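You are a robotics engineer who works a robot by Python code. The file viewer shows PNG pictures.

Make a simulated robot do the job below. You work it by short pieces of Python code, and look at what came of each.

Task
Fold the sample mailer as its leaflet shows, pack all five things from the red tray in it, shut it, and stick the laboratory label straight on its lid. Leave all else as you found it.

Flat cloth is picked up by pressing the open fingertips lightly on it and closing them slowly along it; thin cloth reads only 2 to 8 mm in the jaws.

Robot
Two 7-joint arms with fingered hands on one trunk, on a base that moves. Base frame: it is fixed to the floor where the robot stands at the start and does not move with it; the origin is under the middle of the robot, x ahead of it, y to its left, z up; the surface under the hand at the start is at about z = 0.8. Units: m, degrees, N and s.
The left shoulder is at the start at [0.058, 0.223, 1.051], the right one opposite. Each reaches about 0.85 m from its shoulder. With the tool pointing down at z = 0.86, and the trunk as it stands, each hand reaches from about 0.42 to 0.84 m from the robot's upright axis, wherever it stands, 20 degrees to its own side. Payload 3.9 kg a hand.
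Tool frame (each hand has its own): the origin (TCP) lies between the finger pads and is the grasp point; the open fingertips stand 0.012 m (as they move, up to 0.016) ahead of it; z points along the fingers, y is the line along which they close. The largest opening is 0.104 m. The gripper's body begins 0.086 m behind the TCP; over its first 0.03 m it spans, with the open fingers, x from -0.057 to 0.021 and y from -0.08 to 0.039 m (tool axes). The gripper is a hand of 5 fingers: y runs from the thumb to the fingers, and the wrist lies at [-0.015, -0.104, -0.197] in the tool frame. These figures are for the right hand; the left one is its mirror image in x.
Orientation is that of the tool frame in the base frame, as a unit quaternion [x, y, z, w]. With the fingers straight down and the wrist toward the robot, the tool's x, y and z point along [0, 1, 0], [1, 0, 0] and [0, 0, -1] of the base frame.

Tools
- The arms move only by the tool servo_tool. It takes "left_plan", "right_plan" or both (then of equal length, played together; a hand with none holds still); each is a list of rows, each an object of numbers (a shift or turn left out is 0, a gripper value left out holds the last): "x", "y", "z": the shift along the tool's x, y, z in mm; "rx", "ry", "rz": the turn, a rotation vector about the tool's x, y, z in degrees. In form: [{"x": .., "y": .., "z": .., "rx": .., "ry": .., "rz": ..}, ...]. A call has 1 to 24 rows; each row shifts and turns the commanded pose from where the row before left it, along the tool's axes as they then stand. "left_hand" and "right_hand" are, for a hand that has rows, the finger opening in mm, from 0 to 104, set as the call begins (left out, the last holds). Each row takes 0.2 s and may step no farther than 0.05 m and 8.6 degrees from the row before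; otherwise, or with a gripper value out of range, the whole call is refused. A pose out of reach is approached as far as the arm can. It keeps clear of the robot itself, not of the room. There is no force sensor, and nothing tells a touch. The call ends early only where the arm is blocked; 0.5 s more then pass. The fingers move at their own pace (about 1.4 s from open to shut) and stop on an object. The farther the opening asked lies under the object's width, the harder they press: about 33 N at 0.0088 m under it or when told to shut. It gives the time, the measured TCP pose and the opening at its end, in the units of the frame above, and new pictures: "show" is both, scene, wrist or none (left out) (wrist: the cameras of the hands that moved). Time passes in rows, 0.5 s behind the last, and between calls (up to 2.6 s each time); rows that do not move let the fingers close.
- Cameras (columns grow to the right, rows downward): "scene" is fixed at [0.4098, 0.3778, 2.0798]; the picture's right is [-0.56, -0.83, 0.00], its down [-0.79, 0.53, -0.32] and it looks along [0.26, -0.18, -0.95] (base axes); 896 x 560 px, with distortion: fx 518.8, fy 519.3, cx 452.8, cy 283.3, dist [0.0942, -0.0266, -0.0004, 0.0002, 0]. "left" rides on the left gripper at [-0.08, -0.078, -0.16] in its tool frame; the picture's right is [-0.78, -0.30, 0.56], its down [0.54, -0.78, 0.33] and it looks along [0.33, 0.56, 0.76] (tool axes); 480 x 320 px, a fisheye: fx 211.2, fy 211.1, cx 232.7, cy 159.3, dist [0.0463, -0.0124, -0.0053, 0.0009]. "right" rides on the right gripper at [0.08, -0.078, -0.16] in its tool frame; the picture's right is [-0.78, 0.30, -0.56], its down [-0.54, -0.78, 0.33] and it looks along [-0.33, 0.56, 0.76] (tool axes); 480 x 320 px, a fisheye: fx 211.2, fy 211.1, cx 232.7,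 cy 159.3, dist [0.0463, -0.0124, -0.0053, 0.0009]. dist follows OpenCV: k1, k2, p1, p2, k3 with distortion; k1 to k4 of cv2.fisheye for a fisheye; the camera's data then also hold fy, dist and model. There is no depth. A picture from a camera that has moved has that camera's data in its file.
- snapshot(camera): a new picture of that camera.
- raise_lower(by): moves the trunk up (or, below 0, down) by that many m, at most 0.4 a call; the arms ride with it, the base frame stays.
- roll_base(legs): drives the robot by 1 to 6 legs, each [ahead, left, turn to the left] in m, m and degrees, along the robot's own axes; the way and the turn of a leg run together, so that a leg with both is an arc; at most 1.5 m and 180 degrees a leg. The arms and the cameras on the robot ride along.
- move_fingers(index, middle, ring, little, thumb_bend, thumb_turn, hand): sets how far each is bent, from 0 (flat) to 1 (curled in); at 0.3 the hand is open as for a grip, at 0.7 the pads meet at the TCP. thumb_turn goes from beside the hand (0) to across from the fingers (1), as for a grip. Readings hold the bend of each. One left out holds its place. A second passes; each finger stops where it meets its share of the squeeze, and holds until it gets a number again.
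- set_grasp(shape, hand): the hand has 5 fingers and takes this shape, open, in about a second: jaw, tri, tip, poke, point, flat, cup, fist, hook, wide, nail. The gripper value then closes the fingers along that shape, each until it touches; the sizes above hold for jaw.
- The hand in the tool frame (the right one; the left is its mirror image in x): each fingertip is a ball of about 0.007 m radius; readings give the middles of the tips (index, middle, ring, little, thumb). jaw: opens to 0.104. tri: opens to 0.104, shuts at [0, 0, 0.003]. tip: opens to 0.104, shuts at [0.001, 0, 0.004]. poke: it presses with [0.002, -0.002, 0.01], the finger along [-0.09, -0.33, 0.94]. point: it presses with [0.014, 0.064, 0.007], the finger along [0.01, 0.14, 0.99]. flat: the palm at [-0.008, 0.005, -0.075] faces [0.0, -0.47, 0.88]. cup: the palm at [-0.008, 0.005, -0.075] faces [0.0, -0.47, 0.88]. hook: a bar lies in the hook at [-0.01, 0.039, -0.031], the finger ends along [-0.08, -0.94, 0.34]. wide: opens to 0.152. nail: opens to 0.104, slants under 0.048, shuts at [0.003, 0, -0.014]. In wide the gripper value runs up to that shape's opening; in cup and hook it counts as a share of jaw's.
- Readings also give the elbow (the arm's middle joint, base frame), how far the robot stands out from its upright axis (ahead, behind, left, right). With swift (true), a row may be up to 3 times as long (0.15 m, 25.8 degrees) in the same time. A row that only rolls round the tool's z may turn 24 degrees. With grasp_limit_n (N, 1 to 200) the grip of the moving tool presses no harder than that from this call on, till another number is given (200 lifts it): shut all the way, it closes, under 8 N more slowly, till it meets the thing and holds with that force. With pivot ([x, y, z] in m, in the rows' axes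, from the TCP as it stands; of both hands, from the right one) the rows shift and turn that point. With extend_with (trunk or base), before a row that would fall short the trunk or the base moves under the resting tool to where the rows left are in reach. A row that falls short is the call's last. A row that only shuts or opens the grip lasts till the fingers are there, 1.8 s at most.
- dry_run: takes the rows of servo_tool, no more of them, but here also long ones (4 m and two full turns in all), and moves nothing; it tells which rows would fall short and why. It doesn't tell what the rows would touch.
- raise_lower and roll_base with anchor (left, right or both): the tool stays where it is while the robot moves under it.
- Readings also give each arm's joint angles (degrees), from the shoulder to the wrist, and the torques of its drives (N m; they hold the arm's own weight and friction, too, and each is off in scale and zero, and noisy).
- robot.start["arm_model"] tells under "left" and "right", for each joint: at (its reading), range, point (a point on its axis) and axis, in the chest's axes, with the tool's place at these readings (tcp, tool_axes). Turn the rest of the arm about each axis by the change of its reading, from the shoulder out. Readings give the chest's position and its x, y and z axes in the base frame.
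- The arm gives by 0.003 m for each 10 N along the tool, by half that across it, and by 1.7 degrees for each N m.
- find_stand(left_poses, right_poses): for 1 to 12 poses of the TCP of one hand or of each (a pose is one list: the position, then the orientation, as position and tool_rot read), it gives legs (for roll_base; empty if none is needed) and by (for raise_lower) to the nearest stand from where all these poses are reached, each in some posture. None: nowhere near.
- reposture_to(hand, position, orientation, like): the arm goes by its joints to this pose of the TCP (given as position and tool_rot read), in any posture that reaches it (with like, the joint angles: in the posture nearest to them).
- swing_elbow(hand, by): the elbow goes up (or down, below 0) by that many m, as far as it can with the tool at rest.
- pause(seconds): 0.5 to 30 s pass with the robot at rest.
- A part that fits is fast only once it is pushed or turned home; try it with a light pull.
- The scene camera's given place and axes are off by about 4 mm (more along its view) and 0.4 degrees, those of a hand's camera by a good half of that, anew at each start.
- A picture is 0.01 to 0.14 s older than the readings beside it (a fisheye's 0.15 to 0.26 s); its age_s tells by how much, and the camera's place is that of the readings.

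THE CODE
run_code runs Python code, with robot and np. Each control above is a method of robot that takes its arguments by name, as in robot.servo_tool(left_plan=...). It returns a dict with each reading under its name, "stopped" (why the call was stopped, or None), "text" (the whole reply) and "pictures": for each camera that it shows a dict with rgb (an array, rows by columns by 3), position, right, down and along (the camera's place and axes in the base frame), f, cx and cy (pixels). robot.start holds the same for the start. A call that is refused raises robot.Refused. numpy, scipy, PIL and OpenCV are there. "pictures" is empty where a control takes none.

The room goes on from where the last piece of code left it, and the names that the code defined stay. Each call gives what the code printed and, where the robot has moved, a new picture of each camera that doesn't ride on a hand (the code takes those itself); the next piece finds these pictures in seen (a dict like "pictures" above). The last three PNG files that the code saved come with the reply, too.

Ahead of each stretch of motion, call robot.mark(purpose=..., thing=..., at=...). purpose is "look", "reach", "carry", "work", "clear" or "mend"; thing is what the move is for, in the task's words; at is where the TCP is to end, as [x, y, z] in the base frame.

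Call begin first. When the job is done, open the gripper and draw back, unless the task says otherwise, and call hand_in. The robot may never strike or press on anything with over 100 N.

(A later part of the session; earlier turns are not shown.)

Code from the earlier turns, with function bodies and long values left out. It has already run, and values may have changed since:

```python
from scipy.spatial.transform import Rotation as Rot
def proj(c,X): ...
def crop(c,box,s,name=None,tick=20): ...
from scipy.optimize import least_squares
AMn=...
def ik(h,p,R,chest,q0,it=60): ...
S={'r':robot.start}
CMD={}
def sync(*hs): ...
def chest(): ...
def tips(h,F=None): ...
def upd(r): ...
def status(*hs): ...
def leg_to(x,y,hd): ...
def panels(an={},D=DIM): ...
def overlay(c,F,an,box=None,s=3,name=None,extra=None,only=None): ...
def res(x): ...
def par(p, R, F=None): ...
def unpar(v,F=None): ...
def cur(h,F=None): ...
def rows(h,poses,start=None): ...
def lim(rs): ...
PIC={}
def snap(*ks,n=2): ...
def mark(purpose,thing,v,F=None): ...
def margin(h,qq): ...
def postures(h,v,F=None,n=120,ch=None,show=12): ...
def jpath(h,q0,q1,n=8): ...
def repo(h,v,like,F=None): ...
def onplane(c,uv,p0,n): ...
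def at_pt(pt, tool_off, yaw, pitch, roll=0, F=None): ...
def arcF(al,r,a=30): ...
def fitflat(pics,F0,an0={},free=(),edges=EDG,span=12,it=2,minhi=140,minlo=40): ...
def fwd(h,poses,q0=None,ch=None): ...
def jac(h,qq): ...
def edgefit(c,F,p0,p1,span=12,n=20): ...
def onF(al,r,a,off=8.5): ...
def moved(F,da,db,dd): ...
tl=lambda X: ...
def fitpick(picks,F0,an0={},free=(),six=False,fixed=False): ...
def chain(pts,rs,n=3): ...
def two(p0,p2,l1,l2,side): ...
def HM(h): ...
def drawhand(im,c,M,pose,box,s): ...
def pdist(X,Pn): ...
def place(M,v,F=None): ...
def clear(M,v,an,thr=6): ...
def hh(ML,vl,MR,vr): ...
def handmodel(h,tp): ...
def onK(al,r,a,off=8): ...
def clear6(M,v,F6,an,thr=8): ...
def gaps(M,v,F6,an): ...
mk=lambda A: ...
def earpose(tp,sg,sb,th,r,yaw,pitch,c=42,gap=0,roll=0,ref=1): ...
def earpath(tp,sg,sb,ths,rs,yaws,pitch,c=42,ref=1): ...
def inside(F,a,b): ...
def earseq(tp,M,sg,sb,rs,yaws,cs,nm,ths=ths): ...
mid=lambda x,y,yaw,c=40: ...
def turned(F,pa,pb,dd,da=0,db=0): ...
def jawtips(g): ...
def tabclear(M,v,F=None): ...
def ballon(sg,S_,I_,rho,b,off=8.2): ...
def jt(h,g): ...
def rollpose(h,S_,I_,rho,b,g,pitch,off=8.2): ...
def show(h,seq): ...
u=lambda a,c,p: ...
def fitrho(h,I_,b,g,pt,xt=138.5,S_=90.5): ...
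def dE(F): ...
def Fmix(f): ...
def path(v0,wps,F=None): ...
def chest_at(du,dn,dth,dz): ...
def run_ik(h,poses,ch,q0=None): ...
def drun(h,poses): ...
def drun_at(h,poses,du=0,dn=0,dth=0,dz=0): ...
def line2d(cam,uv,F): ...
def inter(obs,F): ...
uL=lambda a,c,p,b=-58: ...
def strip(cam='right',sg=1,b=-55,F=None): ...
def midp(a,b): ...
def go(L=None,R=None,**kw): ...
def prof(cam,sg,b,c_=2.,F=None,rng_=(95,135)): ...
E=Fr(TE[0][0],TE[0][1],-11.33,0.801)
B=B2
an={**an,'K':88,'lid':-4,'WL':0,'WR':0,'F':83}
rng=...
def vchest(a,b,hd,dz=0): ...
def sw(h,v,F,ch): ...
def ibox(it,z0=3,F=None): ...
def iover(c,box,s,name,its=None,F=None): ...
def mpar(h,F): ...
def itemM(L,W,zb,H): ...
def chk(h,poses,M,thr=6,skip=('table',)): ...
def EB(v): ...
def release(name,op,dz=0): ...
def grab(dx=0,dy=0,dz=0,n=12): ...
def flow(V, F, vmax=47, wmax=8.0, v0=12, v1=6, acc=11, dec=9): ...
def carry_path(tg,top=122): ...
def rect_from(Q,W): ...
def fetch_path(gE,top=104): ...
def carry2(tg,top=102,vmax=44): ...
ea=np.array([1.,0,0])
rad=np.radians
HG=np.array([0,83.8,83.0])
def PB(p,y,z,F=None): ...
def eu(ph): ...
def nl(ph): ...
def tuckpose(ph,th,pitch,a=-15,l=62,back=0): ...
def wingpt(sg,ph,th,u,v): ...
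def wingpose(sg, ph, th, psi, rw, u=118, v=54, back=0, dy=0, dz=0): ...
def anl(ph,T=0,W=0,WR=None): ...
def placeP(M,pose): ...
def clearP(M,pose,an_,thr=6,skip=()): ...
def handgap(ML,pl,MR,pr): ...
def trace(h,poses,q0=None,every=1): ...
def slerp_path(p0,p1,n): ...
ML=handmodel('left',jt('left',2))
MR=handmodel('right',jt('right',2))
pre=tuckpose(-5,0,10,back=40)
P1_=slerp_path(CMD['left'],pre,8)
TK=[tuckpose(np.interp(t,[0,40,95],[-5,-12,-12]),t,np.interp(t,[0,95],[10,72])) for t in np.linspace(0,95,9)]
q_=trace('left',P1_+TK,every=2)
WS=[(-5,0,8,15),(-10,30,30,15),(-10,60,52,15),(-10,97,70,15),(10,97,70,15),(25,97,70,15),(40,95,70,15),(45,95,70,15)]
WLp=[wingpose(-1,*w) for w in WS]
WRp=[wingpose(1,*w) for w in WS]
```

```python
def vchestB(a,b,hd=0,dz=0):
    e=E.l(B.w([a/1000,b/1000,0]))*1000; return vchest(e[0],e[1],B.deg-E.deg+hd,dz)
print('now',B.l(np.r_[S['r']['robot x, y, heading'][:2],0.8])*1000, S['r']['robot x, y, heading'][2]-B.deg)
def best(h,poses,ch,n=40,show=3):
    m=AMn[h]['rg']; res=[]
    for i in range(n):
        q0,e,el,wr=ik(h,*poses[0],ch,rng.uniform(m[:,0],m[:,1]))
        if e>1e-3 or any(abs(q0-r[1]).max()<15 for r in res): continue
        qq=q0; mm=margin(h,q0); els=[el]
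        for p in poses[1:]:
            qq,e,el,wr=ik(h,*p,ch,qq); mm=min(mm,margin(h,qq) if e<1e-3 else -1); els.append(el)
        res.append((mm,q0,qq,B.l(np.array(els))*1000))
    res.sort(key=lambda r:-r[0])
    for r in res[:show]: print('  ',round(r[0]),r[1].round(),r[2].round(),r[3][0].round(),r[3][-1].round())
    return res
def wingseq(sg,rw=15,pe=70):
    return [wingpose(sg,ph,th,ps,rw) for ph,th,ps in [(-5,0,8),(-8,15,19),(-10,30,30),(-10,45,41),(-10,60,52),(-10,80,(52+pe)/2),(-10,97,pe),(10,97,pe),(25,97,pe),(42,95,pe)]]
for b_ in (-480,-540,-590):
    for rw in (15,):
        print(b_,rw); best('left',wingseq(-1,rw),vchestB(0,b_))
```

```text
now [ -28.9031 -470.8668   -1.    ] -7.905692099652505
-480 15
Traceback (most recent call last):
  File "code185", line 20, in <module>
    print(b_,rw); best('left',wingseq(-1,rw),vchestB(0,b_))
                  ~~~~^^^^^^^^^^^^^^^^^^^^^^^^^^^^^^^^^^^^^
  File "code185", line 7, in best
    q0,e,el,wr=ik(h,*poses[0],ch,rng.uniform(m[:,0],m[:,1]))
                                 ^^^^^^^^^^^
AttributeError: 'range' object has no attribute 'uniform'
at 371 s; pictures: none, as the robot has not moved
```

```python
rng=np.random.default_rng(1)
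for b_ in (-480,-540,-590):
    for rw in (15,):
        print(b_,rw); best('left',wingseq(-1,rw),vchestB(0,b_),n=50,show=4)
```

```text
-480 15
   14 [ 36.  47. -28.  96.  94. -33.  43.] [ -2.   6. -36. 130. -58. -69. 130.] [-455. -315.  175.] [-244. -469.   30.]
   10 [ 30.  35. -12.  96.  83. -47.  42.] [-11.  -7. -28. 130. -60. -54. 120.] [-407. -313.  127.] [-171. -513.   38.]
   1 [ 30.  11.  13.  96.  65. -72.  34.] [-15. -17. -22. 130. -59. -44. 112.] [-286. -289.   82.] [-116. -535.   57.]
   1 [ 74.  62. -86.  96. -12.  10. 171.] [  50.   33.  -90.  130.  -32. -113.  171.] [-501. -292.  303.] [-383. -247.  162.]
-540 15
   23 [ 52.  46. -46.  80. 111. -29.  29.] [ 14.  14. -41. 121. -48. -77. 138.] [-445. -324.  213.] [-287. -438.   45.]
   21 [  91.   51. -110.   80.   30.   18.  139.] [ 28.  25. -57. 121. -41. -90. 151.] [-466. -296.  345.] [-345. -378.   86.]
   19 [ 44.  37. -26.  80.  94. -41.  34.] [  5.   1. -30. 121. -53. -64. 126.] [-409. -326.  167.] [-217. -487.   30.]
   5 [ 106.   45. -136.   80. -115.  -28.  -63.] [  96.   19. -133.  121.   11. -110. -142.] [-443. -276.  399.] [-312. -199.  359.]
-590 15
   29 [ 60.  38. -49.  64. 119. -33.  19.] [ 19.  11. -37. 112. -45. -72. 137.] [-412. -333.  224.] [-270. -459.   51.]
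   25 [  96.   40. -122.   64.   41.   28.  138.] [ 26.  18. -46. 112. -41. -79. 145.] [-421. -304.  362.] [-308. -430.   71.]
   21 [ 53.  31. -29.  64.  99. -43.  24.] [ 13.   2. -29. 112. -49. -63. 128.] [-381. -334.  187.] [-221. -490.   38.]
   7 [  63.   40.  -56.   64.  -53.   31. -165.] [  99.   17. -135.  112.   14. -100. -142.] [-420. -332.  238.] [-304. -247.  377.]
at 371 s; pictures: none, as the robot has not moved
```

```python
chv=vchestB(0,-550)
def tr(h,poses,q0,ch,every=3):
    qq=q0; mm=99
    for i,(p,R) in enumerate(poses):
        qn,e,el,wr=ik(h,p,R,ch,qq); mm=min(mm,margin(h,qn))
        if every and (i%every==0 or i==len(poses)-1): print(' ',i,round(e*1000),qn.round(),'dq',round(abs(qn-qq).max()),'m',round(margin(h,qn)),'elb',(B.l(el)*1000).round())
        qq=qn
    print('  min margin',round(mm)); return qq
def wingrows(sg,r0=30,r1=15,p0=22,pe=68,n=12,m=6):
    out=[]
    for s in np.linspace(0,1,n+1): out.append(wingpose(sg,np.interp(s,[0,.3,1],[-5,-10,-10]),97*s,p0+(pe-p0)*s,r0+(r1-r0)*s))
    for s in np.linspace(0,1,m+1)[1:]: out.append(wingpose(sg,-10+52*s,97-3*s,pe,r1))
    return out
qL=np.array(S['r']['left_joint angles']); qR=np.array(S['r']['right_joint angles'])
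st=unpar([-45,-85,130,8,0,0],B); qL1=ik('left',*unpar([-10,-5,130,0,0,0],B),chest(),qL)[0]
TK=[tuckpose(np.interp(t,[0,40,95],[-5,-12,-12]),t,np.interp(t,[0,95],[10,72]),a=-25) for t in np.linspace(0,95,11)]
pre=tuckpose(-5,0,10,a=-25,back=40)
print('tuck'); q2=tr('left',slerp_path(st,pre,8)+TK,qL1,chv)
for r0 in (15,35):
    WLp=wingrows(-1,r0); print('left wing',r0); tr('left',slerp_path(TK[7],WLp[0],14)+WLp,ik('left',*TK[7],chv,q2)[0],chv)
    WRp=wingrows(1,r0); sR=unpar([254,-98,135,86,0,0],B); print('right wing',r0); tr('right',slerp_path(sR,WRp[0],14)+WRp,qR,chv)
```

```text
tuck
  0 0 [ 84.  25. -81. 110.  46. -97.  86.] dq 4 m 18 elb [-341. -222.  315.]
  3 0 [ 92.  21. -77.  96.  50. -92.  74.] dq 5 m 23 elb [-322. -212.  359.]
  6 0 [100.  15. -74.  77.  52. -86.  59.] dq 7 m 29 elb [-288. -206.  401.]
  9 0 [ 98.  16. -77.  79.  45. -79.  62.] dq 8 m 36 elb [-292. -205.  388.]
  12 0 [ 93.  22. -83.  96.  22. -77.  78.] dq 9 m 38 elb [-323. -213.  362.]
  15 0 [ 86.  24. -91. 106.  -7. -82.  92.] dq 10 m 33 elb [-336. -219.  323.]
  18 0 [  79.   23. -100.  102.  -36.  -87.  104.] dq 9 m 28 elb [-329. -225.  279.]
  min margin 18
left wing 15
  0 0 [ 85.  27. -88. 107.  -6. -78.  95.] dq 4 m 37 elb [-353. -227.  315.]
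  3 0 [ 80.  36. -83. 108.  -1. -66. 105.] dq 5 m 36 elb [-397. -254.  299.]
  6 0 [ 75.  44. -78. 107.   6. -50. 115.] dq 5 m 37 elb [-434. -285.  286.]
  9 0 [ 71.  50. -74. 102.  13. -33. 123.] dq 6 m 42 elb [-458. -312.  276.]
  12 0 [ 68.  53. -75.  94.  24. -14. 128.] dq 6 m 44 elb [-471. -329.  274.]
  15 0 [ 61.  53. -67.  95.  23. -15. 130.] dq 10 m 42 elb [-472. -341.  254.]
  18 0 [ 49.  49. -53. 105.   7. -36. 139.] dq 7 m 33 elb [-456. -351.  208.]
  21 0 [ 45.  41. -50. 112.  -6. -57. 144.] dq 7 m 28 elb [-426. -344.  176.]
  24 0 [ 45.  31. -52. 113. -17. -76. 146.] dq 6 m 26 elb [-377. -322.  151.]
  27 0 [ 44.  24. -55. 113. -25. -88. 147.] dq 3 m 25 elb [-342. -316.  135.]
  30 0 [ 37.  27. -59. 120. -32. -90. 151.] dq 2 m 21 elb [-356. -348.  116.]
  32 0 [ 32.  29. -61. 120. -36. -90. 155.] dq 2 m 17 elb [-363. -370.  105.]
  min margin 17
right wing 15
  0 0 [ 46.  43. -21.  91. -89.  96. 132.] dq 5 m 19 elb [ 443. -341.  193.]
  3 0 [ 45.  39. -16.  83. -86.  88. 147.] dq 5 m 25 elb [ 426. -335.  179.]
  6 0 [ 42.  35. -11.  81. -86.  75. 164.] dq 6 m 8 elb [ 411. -339.  160.]
  9 0 [ 63.  57. -65.  84. -44.  29. 170.] dq 19 m 2 elb [ 489. -350.  267.]
  12 0 [ 77.  56. -89.  89. -15.   1. 171.] dq 8 m 1 elb [ 485. -331.  303.]
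  15 0 [ 77.  55. -90.  95.  -7. -15. 171.] dq 7 m 1 elb [ 481. -326.  303.]
  18 0 [ 76.  54. -89. 105.  -6. -37. 171.] dq 8 m 1 elb [ 479. -324.  297.]
  21 0 [ 74.  49. -87. 112.  -6. -60. 171.] dq 8 m 1 elb [ 459. -306.  282.]
  24 0 [ 72.  39. -86. 113.  -7. -82. 171.] dq 7 m 1 elb [ 416. -275.  262.]
  27 0 [ 69.  32. -84. 113. -10. -96. 171.] dq 3 m 1 elb [ 382. -260.  241.]
  30 0 [  60.   33.  -85.  120.  -18. -101.  171.] dq 3 m 1 elb [ 388. -283.  205.]
  32 0 [  52.   33.  -84.  120.  -26. -100.  171.] dq 4 m 1 elb [ 389. -306.  174.]
  min margin 1
left wing 35
  0 0 [ 85.  26. -89. 107.  -5. -79.  94.] dq 3 m 36 elb [-349. -225.  318.]
  3 0 [ 82.  34. -83. 107.   4. -71. 100.] dq 3 m 37 elb [-387. -246.  308.]
  6 0 [ 80.  41. -79. 106.  14. -60. 104.] dq 4 m 38 elb [-420. -269.  302.]
  9 0 [ 78.  47. -76. 102.  28. -47. 105.] dq 5 m 42 elb [-446. -292.  300.]
  12 0 [ 77.  51. -77.  95.  47. -35. 100.] dq 7 m 49 elb [-463. -310.  303.]
  15 0 [ 75.  53. -75.  96.  46. -33. 106.] dq 11 m 48 elb [-470. -319.  296.]
  18 0 [ 66.  51. -67. 106.  22. -47. 130.] dq 7 m 38 elb [-465. -326.  264.]
  21 0 [ 60.  46. -64. 113.   5. -64. 145.] dq 6 m 27 elb [-443. -318.  232.]
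  24 0 [ 57.  36. -65. 113.  -9. -81. 153.] dq 5 m 19 elb [-400. -297.  202.]
  27 0 [ 54.  30. -68. 113. -19. -92. 158.] dq 3 m 14 elb [-367. -290.  180.]
  30 0 [ 48.  32. -72. 120. -25. -96. 161.] dq 2 m 11 elb [-378. -314.  160.]
  32 0 [ 44.  33. -75. 120. -30. -96. 165.] dq 2 m 7 elb [-382. -331.  147.]
  min margin 7
right wing 35
  0 0 [ 46.  43. -21.  93. -90.  96. 133.] dq 5 m 19 elb [ 444. -342.  193.]
  3 0 [ 46.  40. -18.  88. -91.  87. 151.] dq 6 m 21 elb [ 431. -336.  183.]
  6 0 [  43.   34.  -10.   87. -101.   80.  171.] dq 7 m 1 elb [ 403. -332.  160.]
  9 0 [  48.   -6.   31.   90. -149.  100.  171.] dq 10 m 1 elb [ 200. -279.  140.]
  12 47 [  54.  -21.   49.   90. -163.   90.  171.] dq 5 m 1 elb [ 123. -274.  171.]
  15 79 [  56.  -22.   56.   87. -163.   83.  171.] dq 2 m 1 elb [ 117. -270.  180.]
  18 114 [  58.  -22.   61.   86. -163.   79.  171.] dq 2 m 1 elb [ 118. -264.  187.]
  21 162 [  60.  -22.   67.   84. -163.   75.  171.] dq 2 m 1 elb [ 119. -258.  197.]
  24 212 [  63.  -22.   72.   78. -163.   66.  171.] dq 4 m 1 elb [ 120. -250.  210.]
  27 252 [  65.  -22.   76.   76. -163.   63.  171.] dq 11 m 1 elb [ 120. -247.  215.]
  30 266 [  63.  -22.   85.   94. -163.   85.  171.] dq 6 m 1 elb [ 121. -254.  203.]
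  32 0 [ -3. -22. -13. 120. -50. -41. 103.] dq 128 m 1 elb [  98. -537.   55.]
  min margin 1
at 371 s; pictures: none, as the robot has not moved
```

```python
v=cur('left',B); up=[-11,-12,135,0,1,0]
mark('clear','biopsy',up)
go(L=flow([v,[-11.5,-3,50,0,1,0],[-11,-6,95,0,1,0],up],B,v0=10,v1=14))
w=B.w([0,-.550,0]); leg=leg_to(w[0],w[1],B.deg); print(leg)
mark('reach','mailer',[-45,-90,135])
r=upd(robot.roll_base(legs=[leg])); sync(); status()
print(B.l(np.r_[S['r']['robot x, y, heading'][:2],0.8])*1000, cur('left',B).round(1),cur('right',B).round(1))
snap('scene','left','right',n=4)
overlay(PIC['scene'],B,an,(300,220,560,420),5,'sc.png')
overlay(PIC['left'],B,an,(0,0,480,320),3,'l.png'); overlay(PIC['right'],B,an,(160,0,440,200),5,'r.png')
```

```text
NOTE ["left joints allow a turn about the tool's z of: [240.0, -90.0]"]
t 374.1 base [0.2325, 0.4494, -26.3] chest [0.2186, 0.4531, 1.1586]
left tcp [-10.9  -9.3 134.7] err [ 0.1  2.7 -0.3] rot [ 0.   0.2 -0.1] open 0.0654 nail 
   q [81.9, 25.7, -83.1, 115.9, 43.7, -99.3, 91.6] tau [13.59, -0.82, 6.96, 2.53, -0.67, -0.17, 0.14] elb [-328. -103.  300.]
[-0.07701360240838057, -0.0343166546843017, 7.905692099652505]
t 375.9 base [0.1518, 0.4433, -18.1] chest [0.1365, 0.4474, 1.1602]
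left tcp [-44.9 -90.  132.9] err [0. 0. 0.] rot [0. 0. 0.] open 0.0654 nail 
   q [81.9, 25.7, -83.1, 115.8, 43.7, -99.3, 91.5] tau [13.62, -1.74, 6.72, 2.12, -0.65, -0.21, 0.18] elb [-349. -225.  300.]
right tcp [ 257.9 -101.9  134.3] err [0. 0. 0.] rot [0. 0. 0.] open 0.0361 jaw 
   q [45.4, 45.4, -21.9, 96.4, -89.1, 98.7, 127.9] tau [14.63, 5.46, 6.59, 2.53, 0.63, -0.47, 0.12] elb [ 455. -349.  195.]
[   2.3505 -545.5187   -1.    ] [-44.9 -90.  132.9   8.2   0.9   0.3] [ 257.9 -101.9  134.3   86.2    0.3    0.3]
at 376 s; pictures: scene, sc.png, l.png, r.png
```

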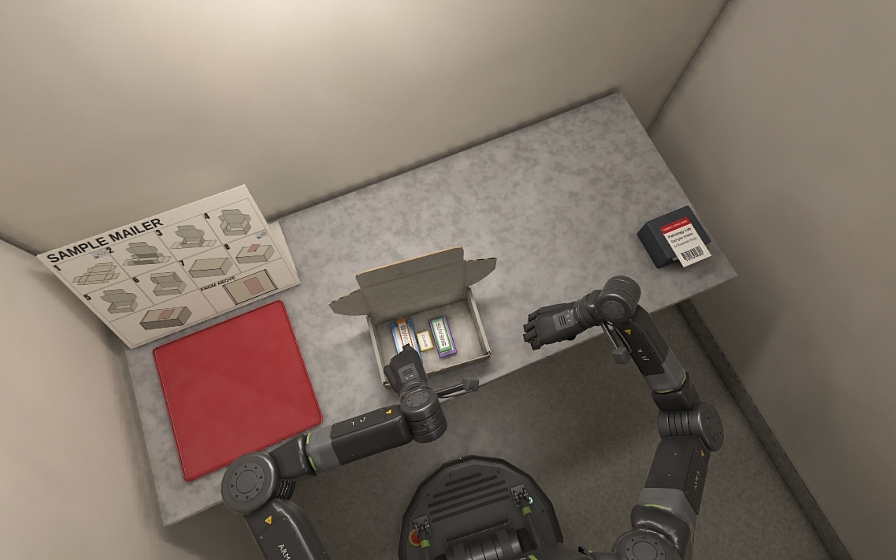

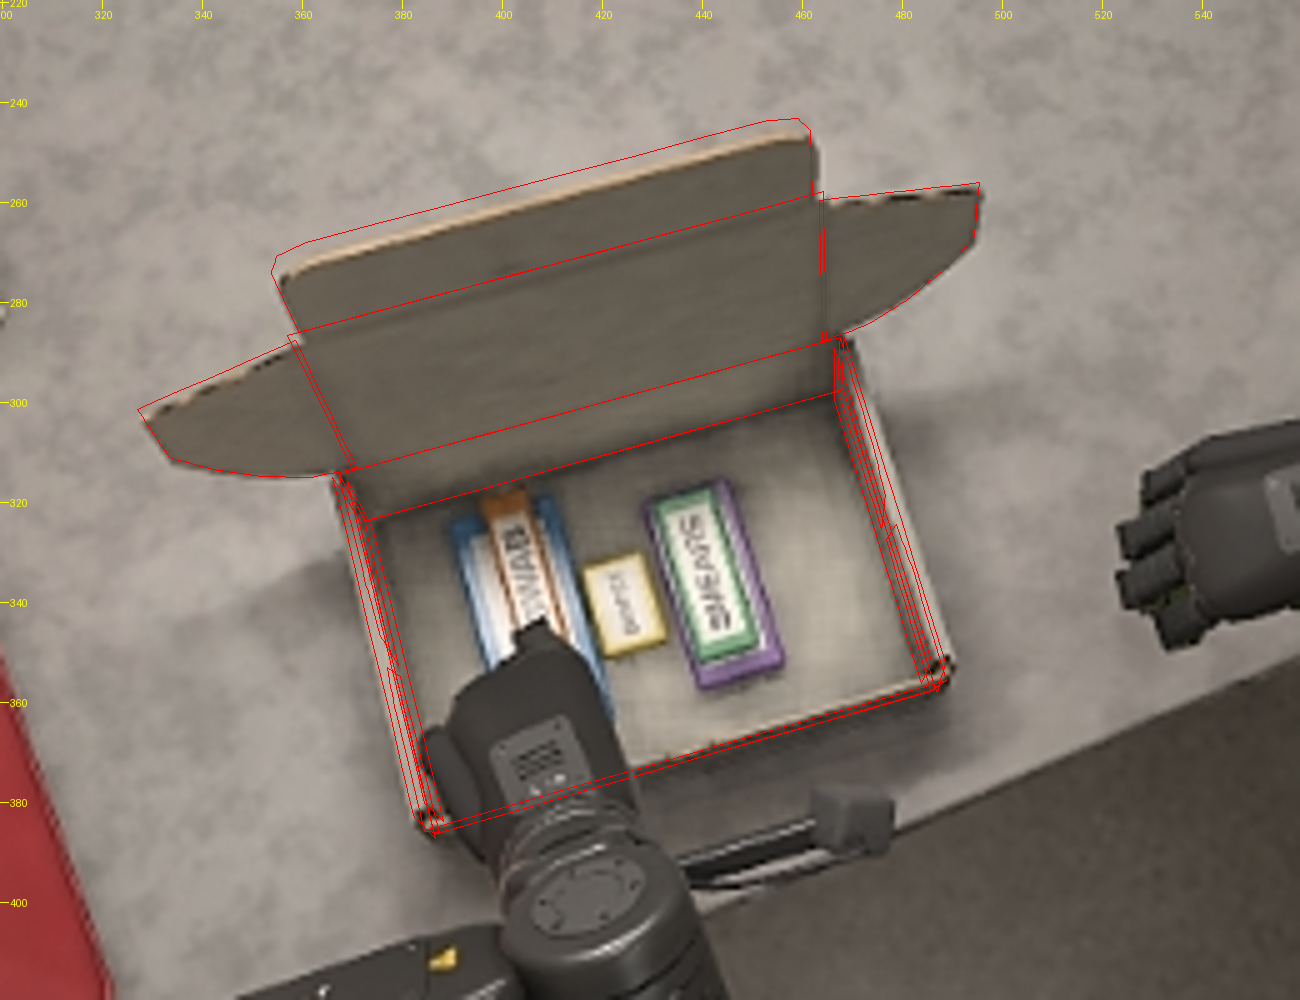

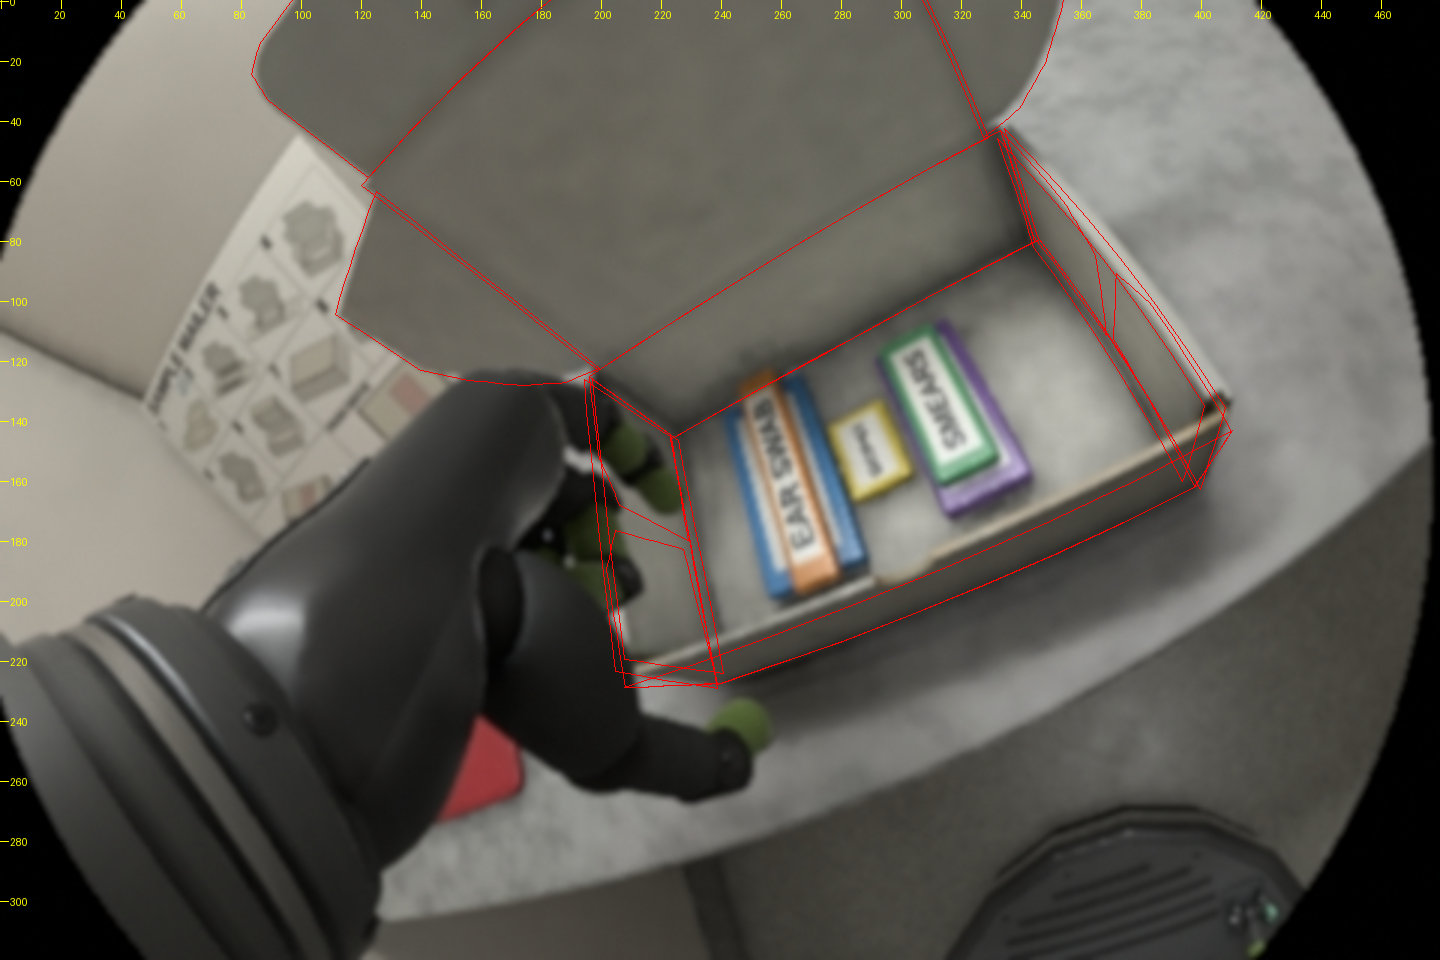

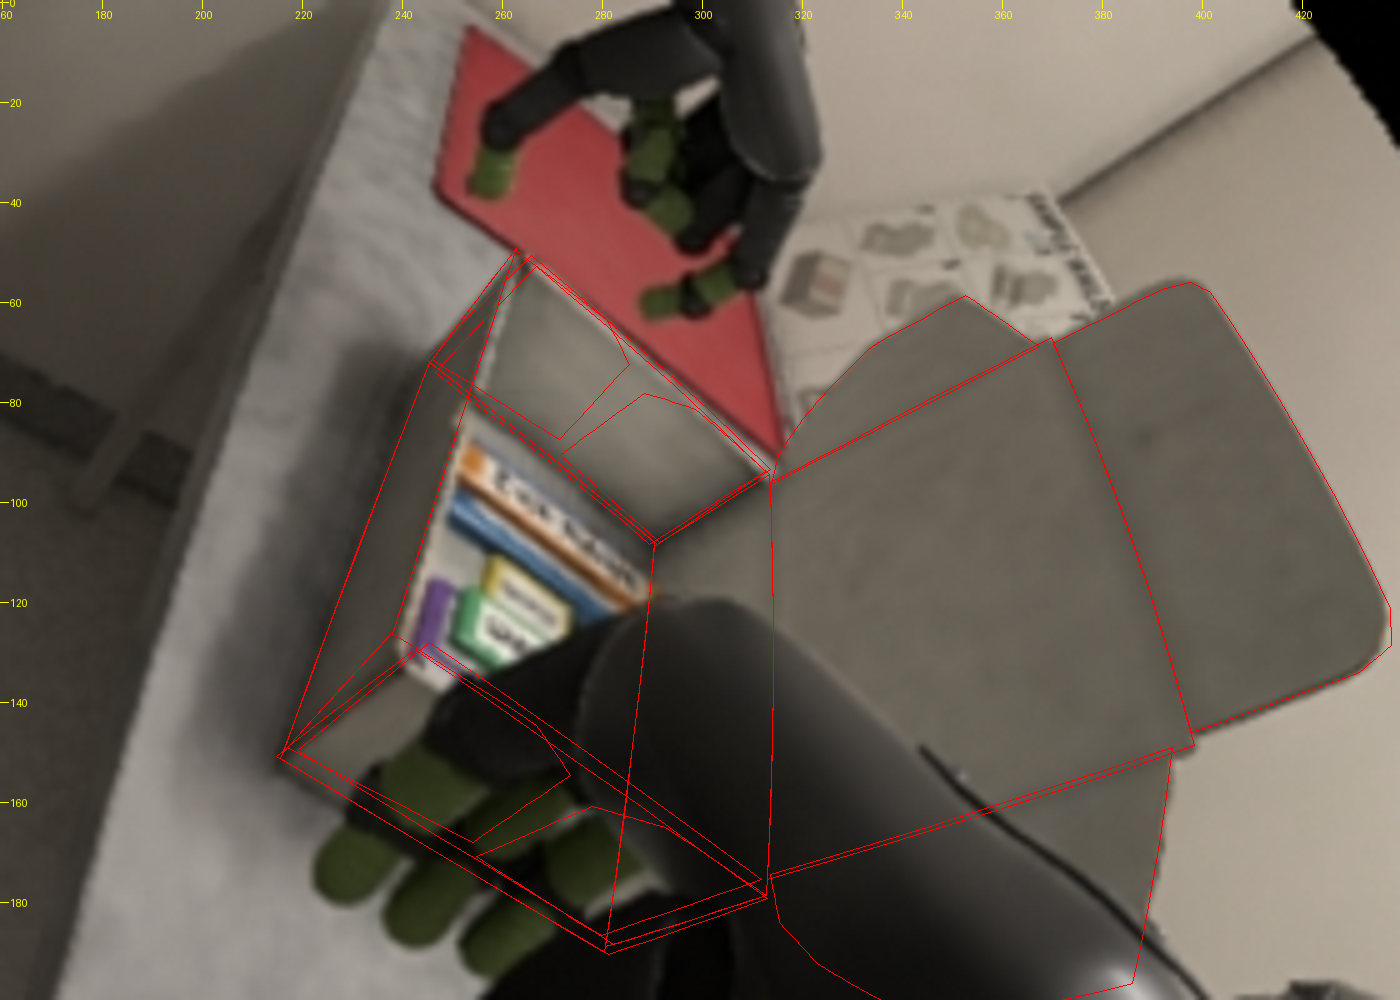

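```python
an['F']=86; HG=np.array([0,83.8,82.5])
g=par(*tuckpose(-6,0,10,a=-25),B); print(g.round(1))
mark('reach','mailer tuck flap',g)
upd(robot.set_grasp(shape='jaw',hand='left'))
v=cur('left',B)
PL=flow([v,[-40,-40,250,5,5,0],[-33,25,335,2,9,0],[-27,80,352,0,10,0],[-25,g[1]-4,338,0,10,0],g],B,v1=6,dec=7)
M=handmodel('left',jt('left',36)); print([(i,clearP(M,p,anl(-6),8)) for i,p in enumerate(PL) if clearP(M,p,anl(-6),8)],len(PL))
go(L=PL,lh=36,grasp_limit_n=20)
print(tips('left').round(1))
snap('left','right',n=2); overlay(PIC['left'],B,an,(80,40,400,320),3.4,'l.png',only=['T','lid']); overlay(PIC['right'],B,an,(300,0,480,200),5,'r.png',only=['T','lid'])
```

```text
[-25.  106.4 306.5   0.   10.    0. ]
[] 13
NOTE ["left joints allow a turn about the tool's z of: [80.0, -70.0]"]
t 380.0 base [0.1519, 0.4433, -18.1] chest [0.1363, 0.4474, 1.1609]
left tcp [-27.4 104.7 308.7] err [-2.4 -1.7  2.2] rot [-0. -0. -0.] open 0.0363 jaw 
   q [98.0, 13.0, -73.8, 70.8, 49.9, -80.8, 55.1] tau [17.41, -1.54, 5.99, 2.16, -0.71, 0.4, 0.18] elb [-279. -203.  396.]
[[-21.1 130.3 309. ]
 [-38.2 129.7 309.5]
 [-53.7 129.8 313.7]
 [-71.  130.4 325.4]
 [-27.1  79.6 300.5]]
at 380 s; pictures: scene, l.png, r.png
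```

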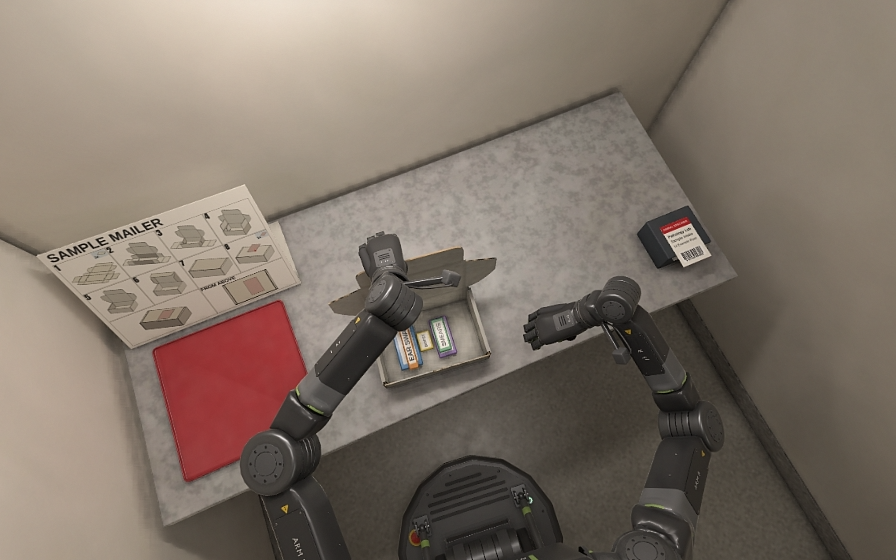

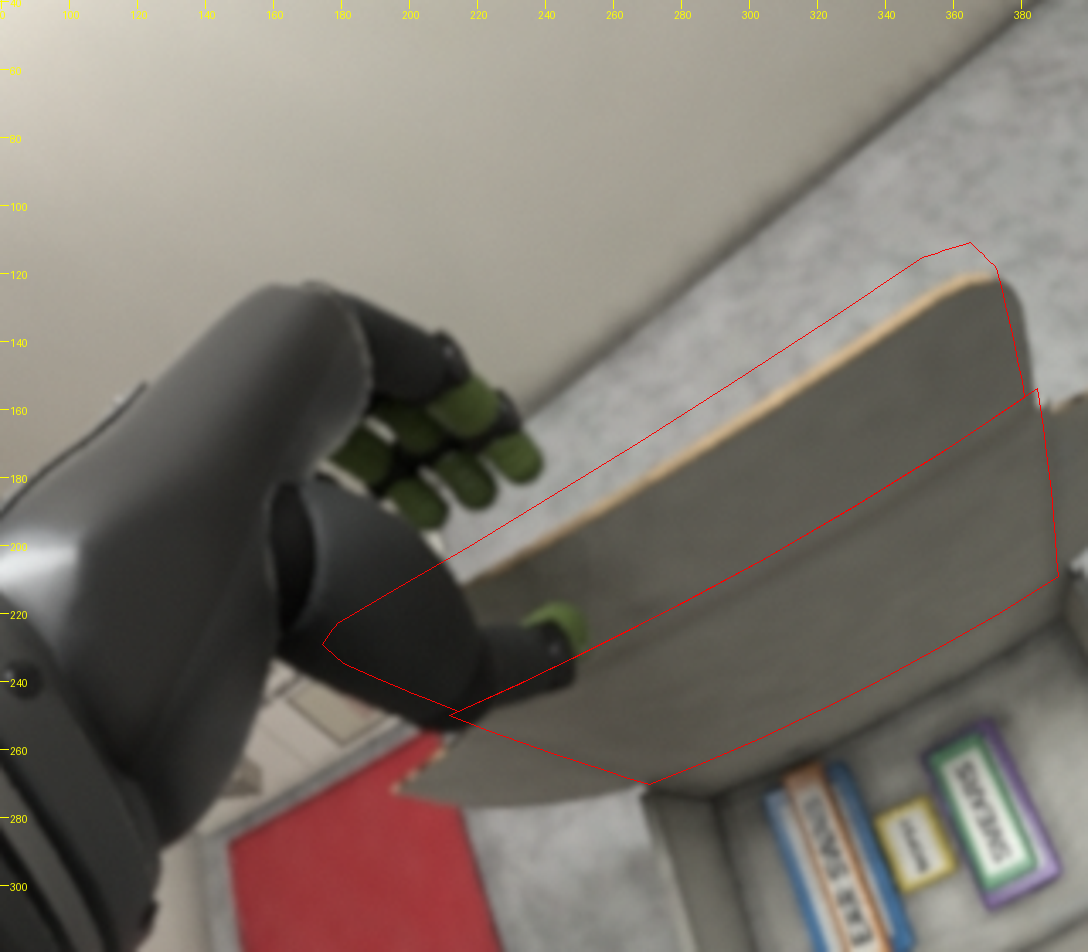

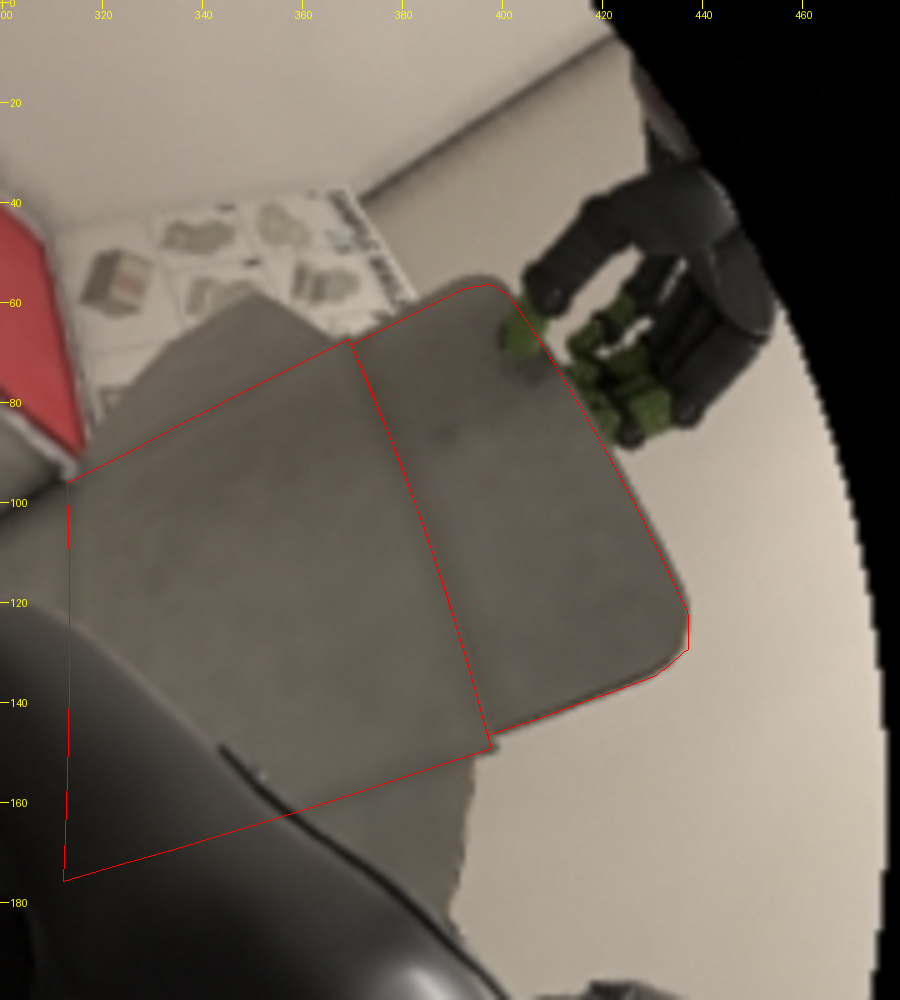

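```python
snap('scene',n=3)
def edgefit(obs,x0=(100,317)):
    # line parallel to a: unknown (b,c); obs: [(cam,uv)]
    def rs(x):
        o=[]
        for c,uv in obs:
            L=proj(c,B.w(np.c_[np.linspace(-130,130,521),np.full(521,x[0]),np.full(521,x[1])]/1000)); j=np.argmin(np.linalg.norm(L-uv,axis=1)); j=min(max(j,1),519); t=L[j+1]-L[j-1]; t/=np.linalg.norm(t); d=np.array(uv)-L[j]; o.append(t[0]*d[1]-t[1]*d[0])
        return np.array(o)
    so=least_squares(rs,x0,diff_step=1e-3); return so.x.round(1),so.fun.round(1)
print('top',edgefit([(PIC['left'],(250,191.3)),(PIC['left'],(300,161.5)),(PIC['left'],(340,135)),(PIC['right'],(423.5,90)),(PIC['right'],(432.5,110)),(PIC['right'],(406,63.5))]))
F_,a_=fitpick([('left','lid',2,(384.3,160.5)),('left','WL',5,(194,272)),('scene','WL',5,(327.3,303.5)),('scene','WR',5,(494.8,257.3)),('right','lid',2,(398.5,149)),('right','lid',1,(369.5,66.5)),('left','lid',0,(269.5,271.5))],B,an,free=('K','lid','WL','WR'),fixed=True)
print(panels(a_)['lid'].round(1))
```

```text
top (array([ 97.1, 319. ]), array([-0.2,  0.4, -0.2, -0.8,  0.6,  0.1]))
pose [0. 0. 0. 0. 0. 0.] deg -18.4 {'K': 89.3, 'lid': -5.4, 'WL': 2.1, 'WR': 0.2} res [5.  1.2 0.2 0.8 1.7 1.  1.7]
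[[-118.    81.9   81. ]
 [-118.    98.7  240.1]
 [ 118.    98.7  240.1]
 [ 118.    81.9   81. ]]
at 380 s; pictures: none, as the robot has not moved
```

```python
HG=np.array([0,83.0,82.5]); an['K']=88.6
p,R=tuckpose(-3.8,0,10,a=-25); p=p+B.R@[0,.0015,-.002]
go(L=[(p,R)]*4,lh=0,grasp_limit_n=20)
print(tips('left').round(1))
snap('left','right',n=2); overlay(PIC['left'],B,anl(-3.8),(80,40,400,320),3.4,'l.png',only=['T','lid']); overlay(PIC['right'],B,anl(-3.8),(300,0,480,200),5,'r.png',only=['T','lid'])
```

```text
NOTE ["left joints allow a turn about the tool's z of: [90.0, -70.0]"]
t 381.2 base [0.1519, 0.4433, -18.1] chest [0.1362, 0.4474, 1.1609]
left tcp [-26.5  97.5 306.8] err [-1.5 -1.1  1.5] rot [-0. -0. -0.] open 0.0032 jaw 
   q [97.7, 13.8, -73.7, 73.3, 49.7, -81.8, 56.4] tau [17.89, -1.08, 6.33, 1.58, -0.6, 0.39, 0.15] elb [-282. -205.  391.]
[[-20.  104.  303.8]
 [-37.8 107.4 304. ]
 [-52.9 102.8 306.6]
 [-69.2 106.2 320.4]
 [-26.4  84.3 301. ]]
at 381 s; pictures: scene, l.png, r.png
```

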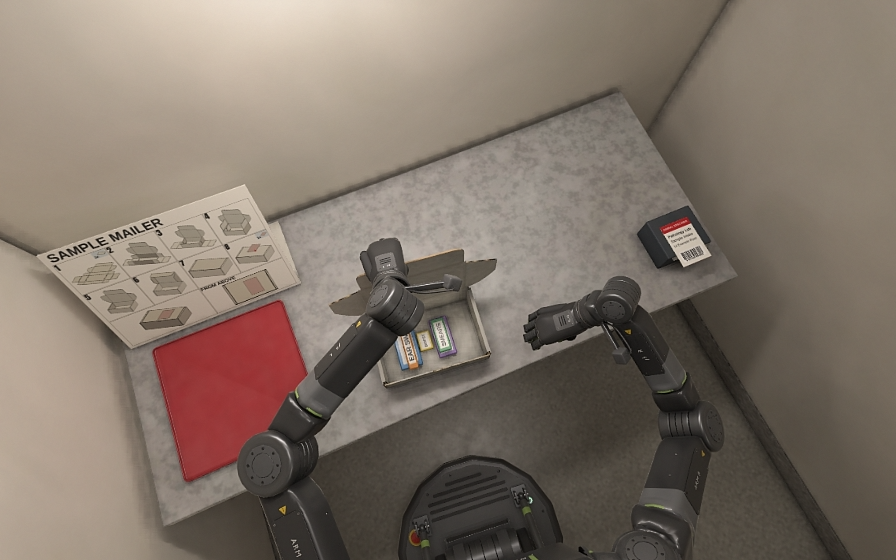

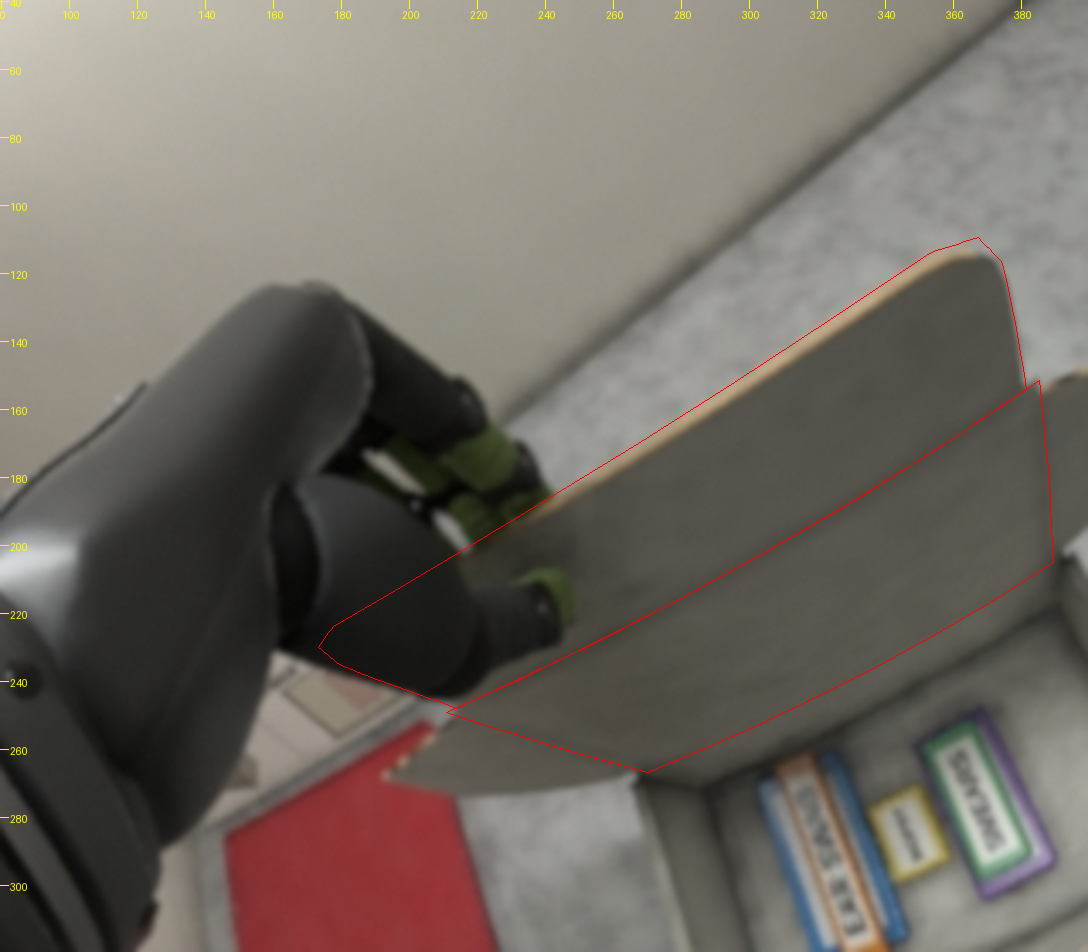

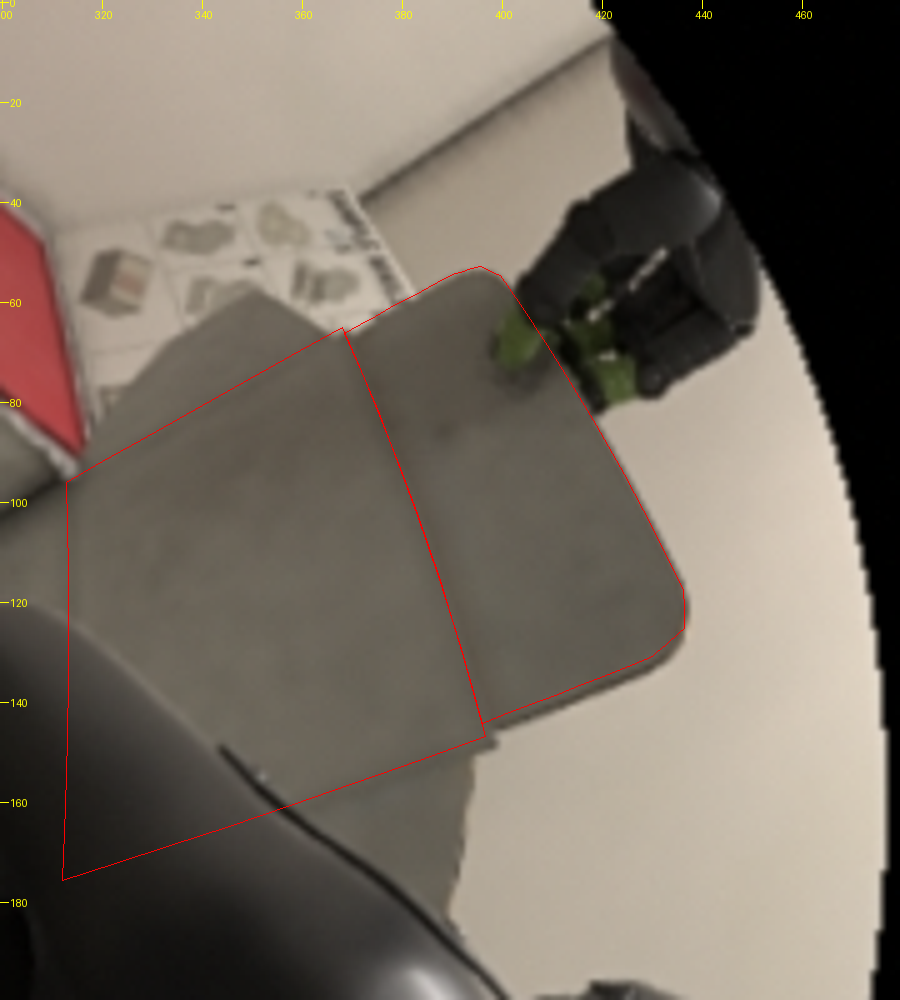

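```python
def tk(th): 
    ph=np.interp(th,[0,35,95],[-4,-10,-10]); return ph,tuckpose(ph,th,ph+th+np.interp(th,[0,20,55,95],[14,13,2,-7]),a=-25,l=60.5)
ths=[7,15,23,31,39,47,55,63,71,79,86,92]; PL=[tk(t)[1] for t in ths]; print(lim(rows('left',PL)))
mark('work','mailer tuck flap',par(*PL[-1],B))
go(L=PL)
print(tips('left').round(1))
snap('left','right','scene',n=2); A_=anl(-10,92)
overlay(PIC['left'],B,A_,(0,0,480,320),2.4,'l.png',only=['T','lid','base']); overlay(PIC['right'],B,A_,(200,0,480,200),4,'r.png',only=['T','lid','base']); overlay(PIC['scene'],B,A_,(300,220,560,420),4,'sc.png',only=['T','lid','base','F'])
```

```text
(np.float64(8.8), np.float64(6.2))
NOTE ["left joints allow a turn about the tool's z of: [120.0, -140.0]"]
t 384.3 base [0.152, 0.4433, -18.1] chest [0.1341, 0.4477, 1.1602]
left tcp [-26.7  44.4 253.7] err [-1.7 -3.3  4.4] rot [-0.6 -0.   0.2] open 0.0 jaw 
   q [77.9, 22.9, -100.9, 102.7, -41.8, -88.6, 104.5] tau [11.83, -1.86, 5.04, 2.31, -0.07, 0.13, 0.33] elb [-333. -225.  274.]
[[-19.4  49.1 255.2]
 [-36.4  47.8 257. ]
 [-53.8  44.  257.1]
 [-67.8  32.3 257.5]
 [-27.   44.6 243.6]]
at 384 s; pictures: scene, l.png, r.png, sc.png
```

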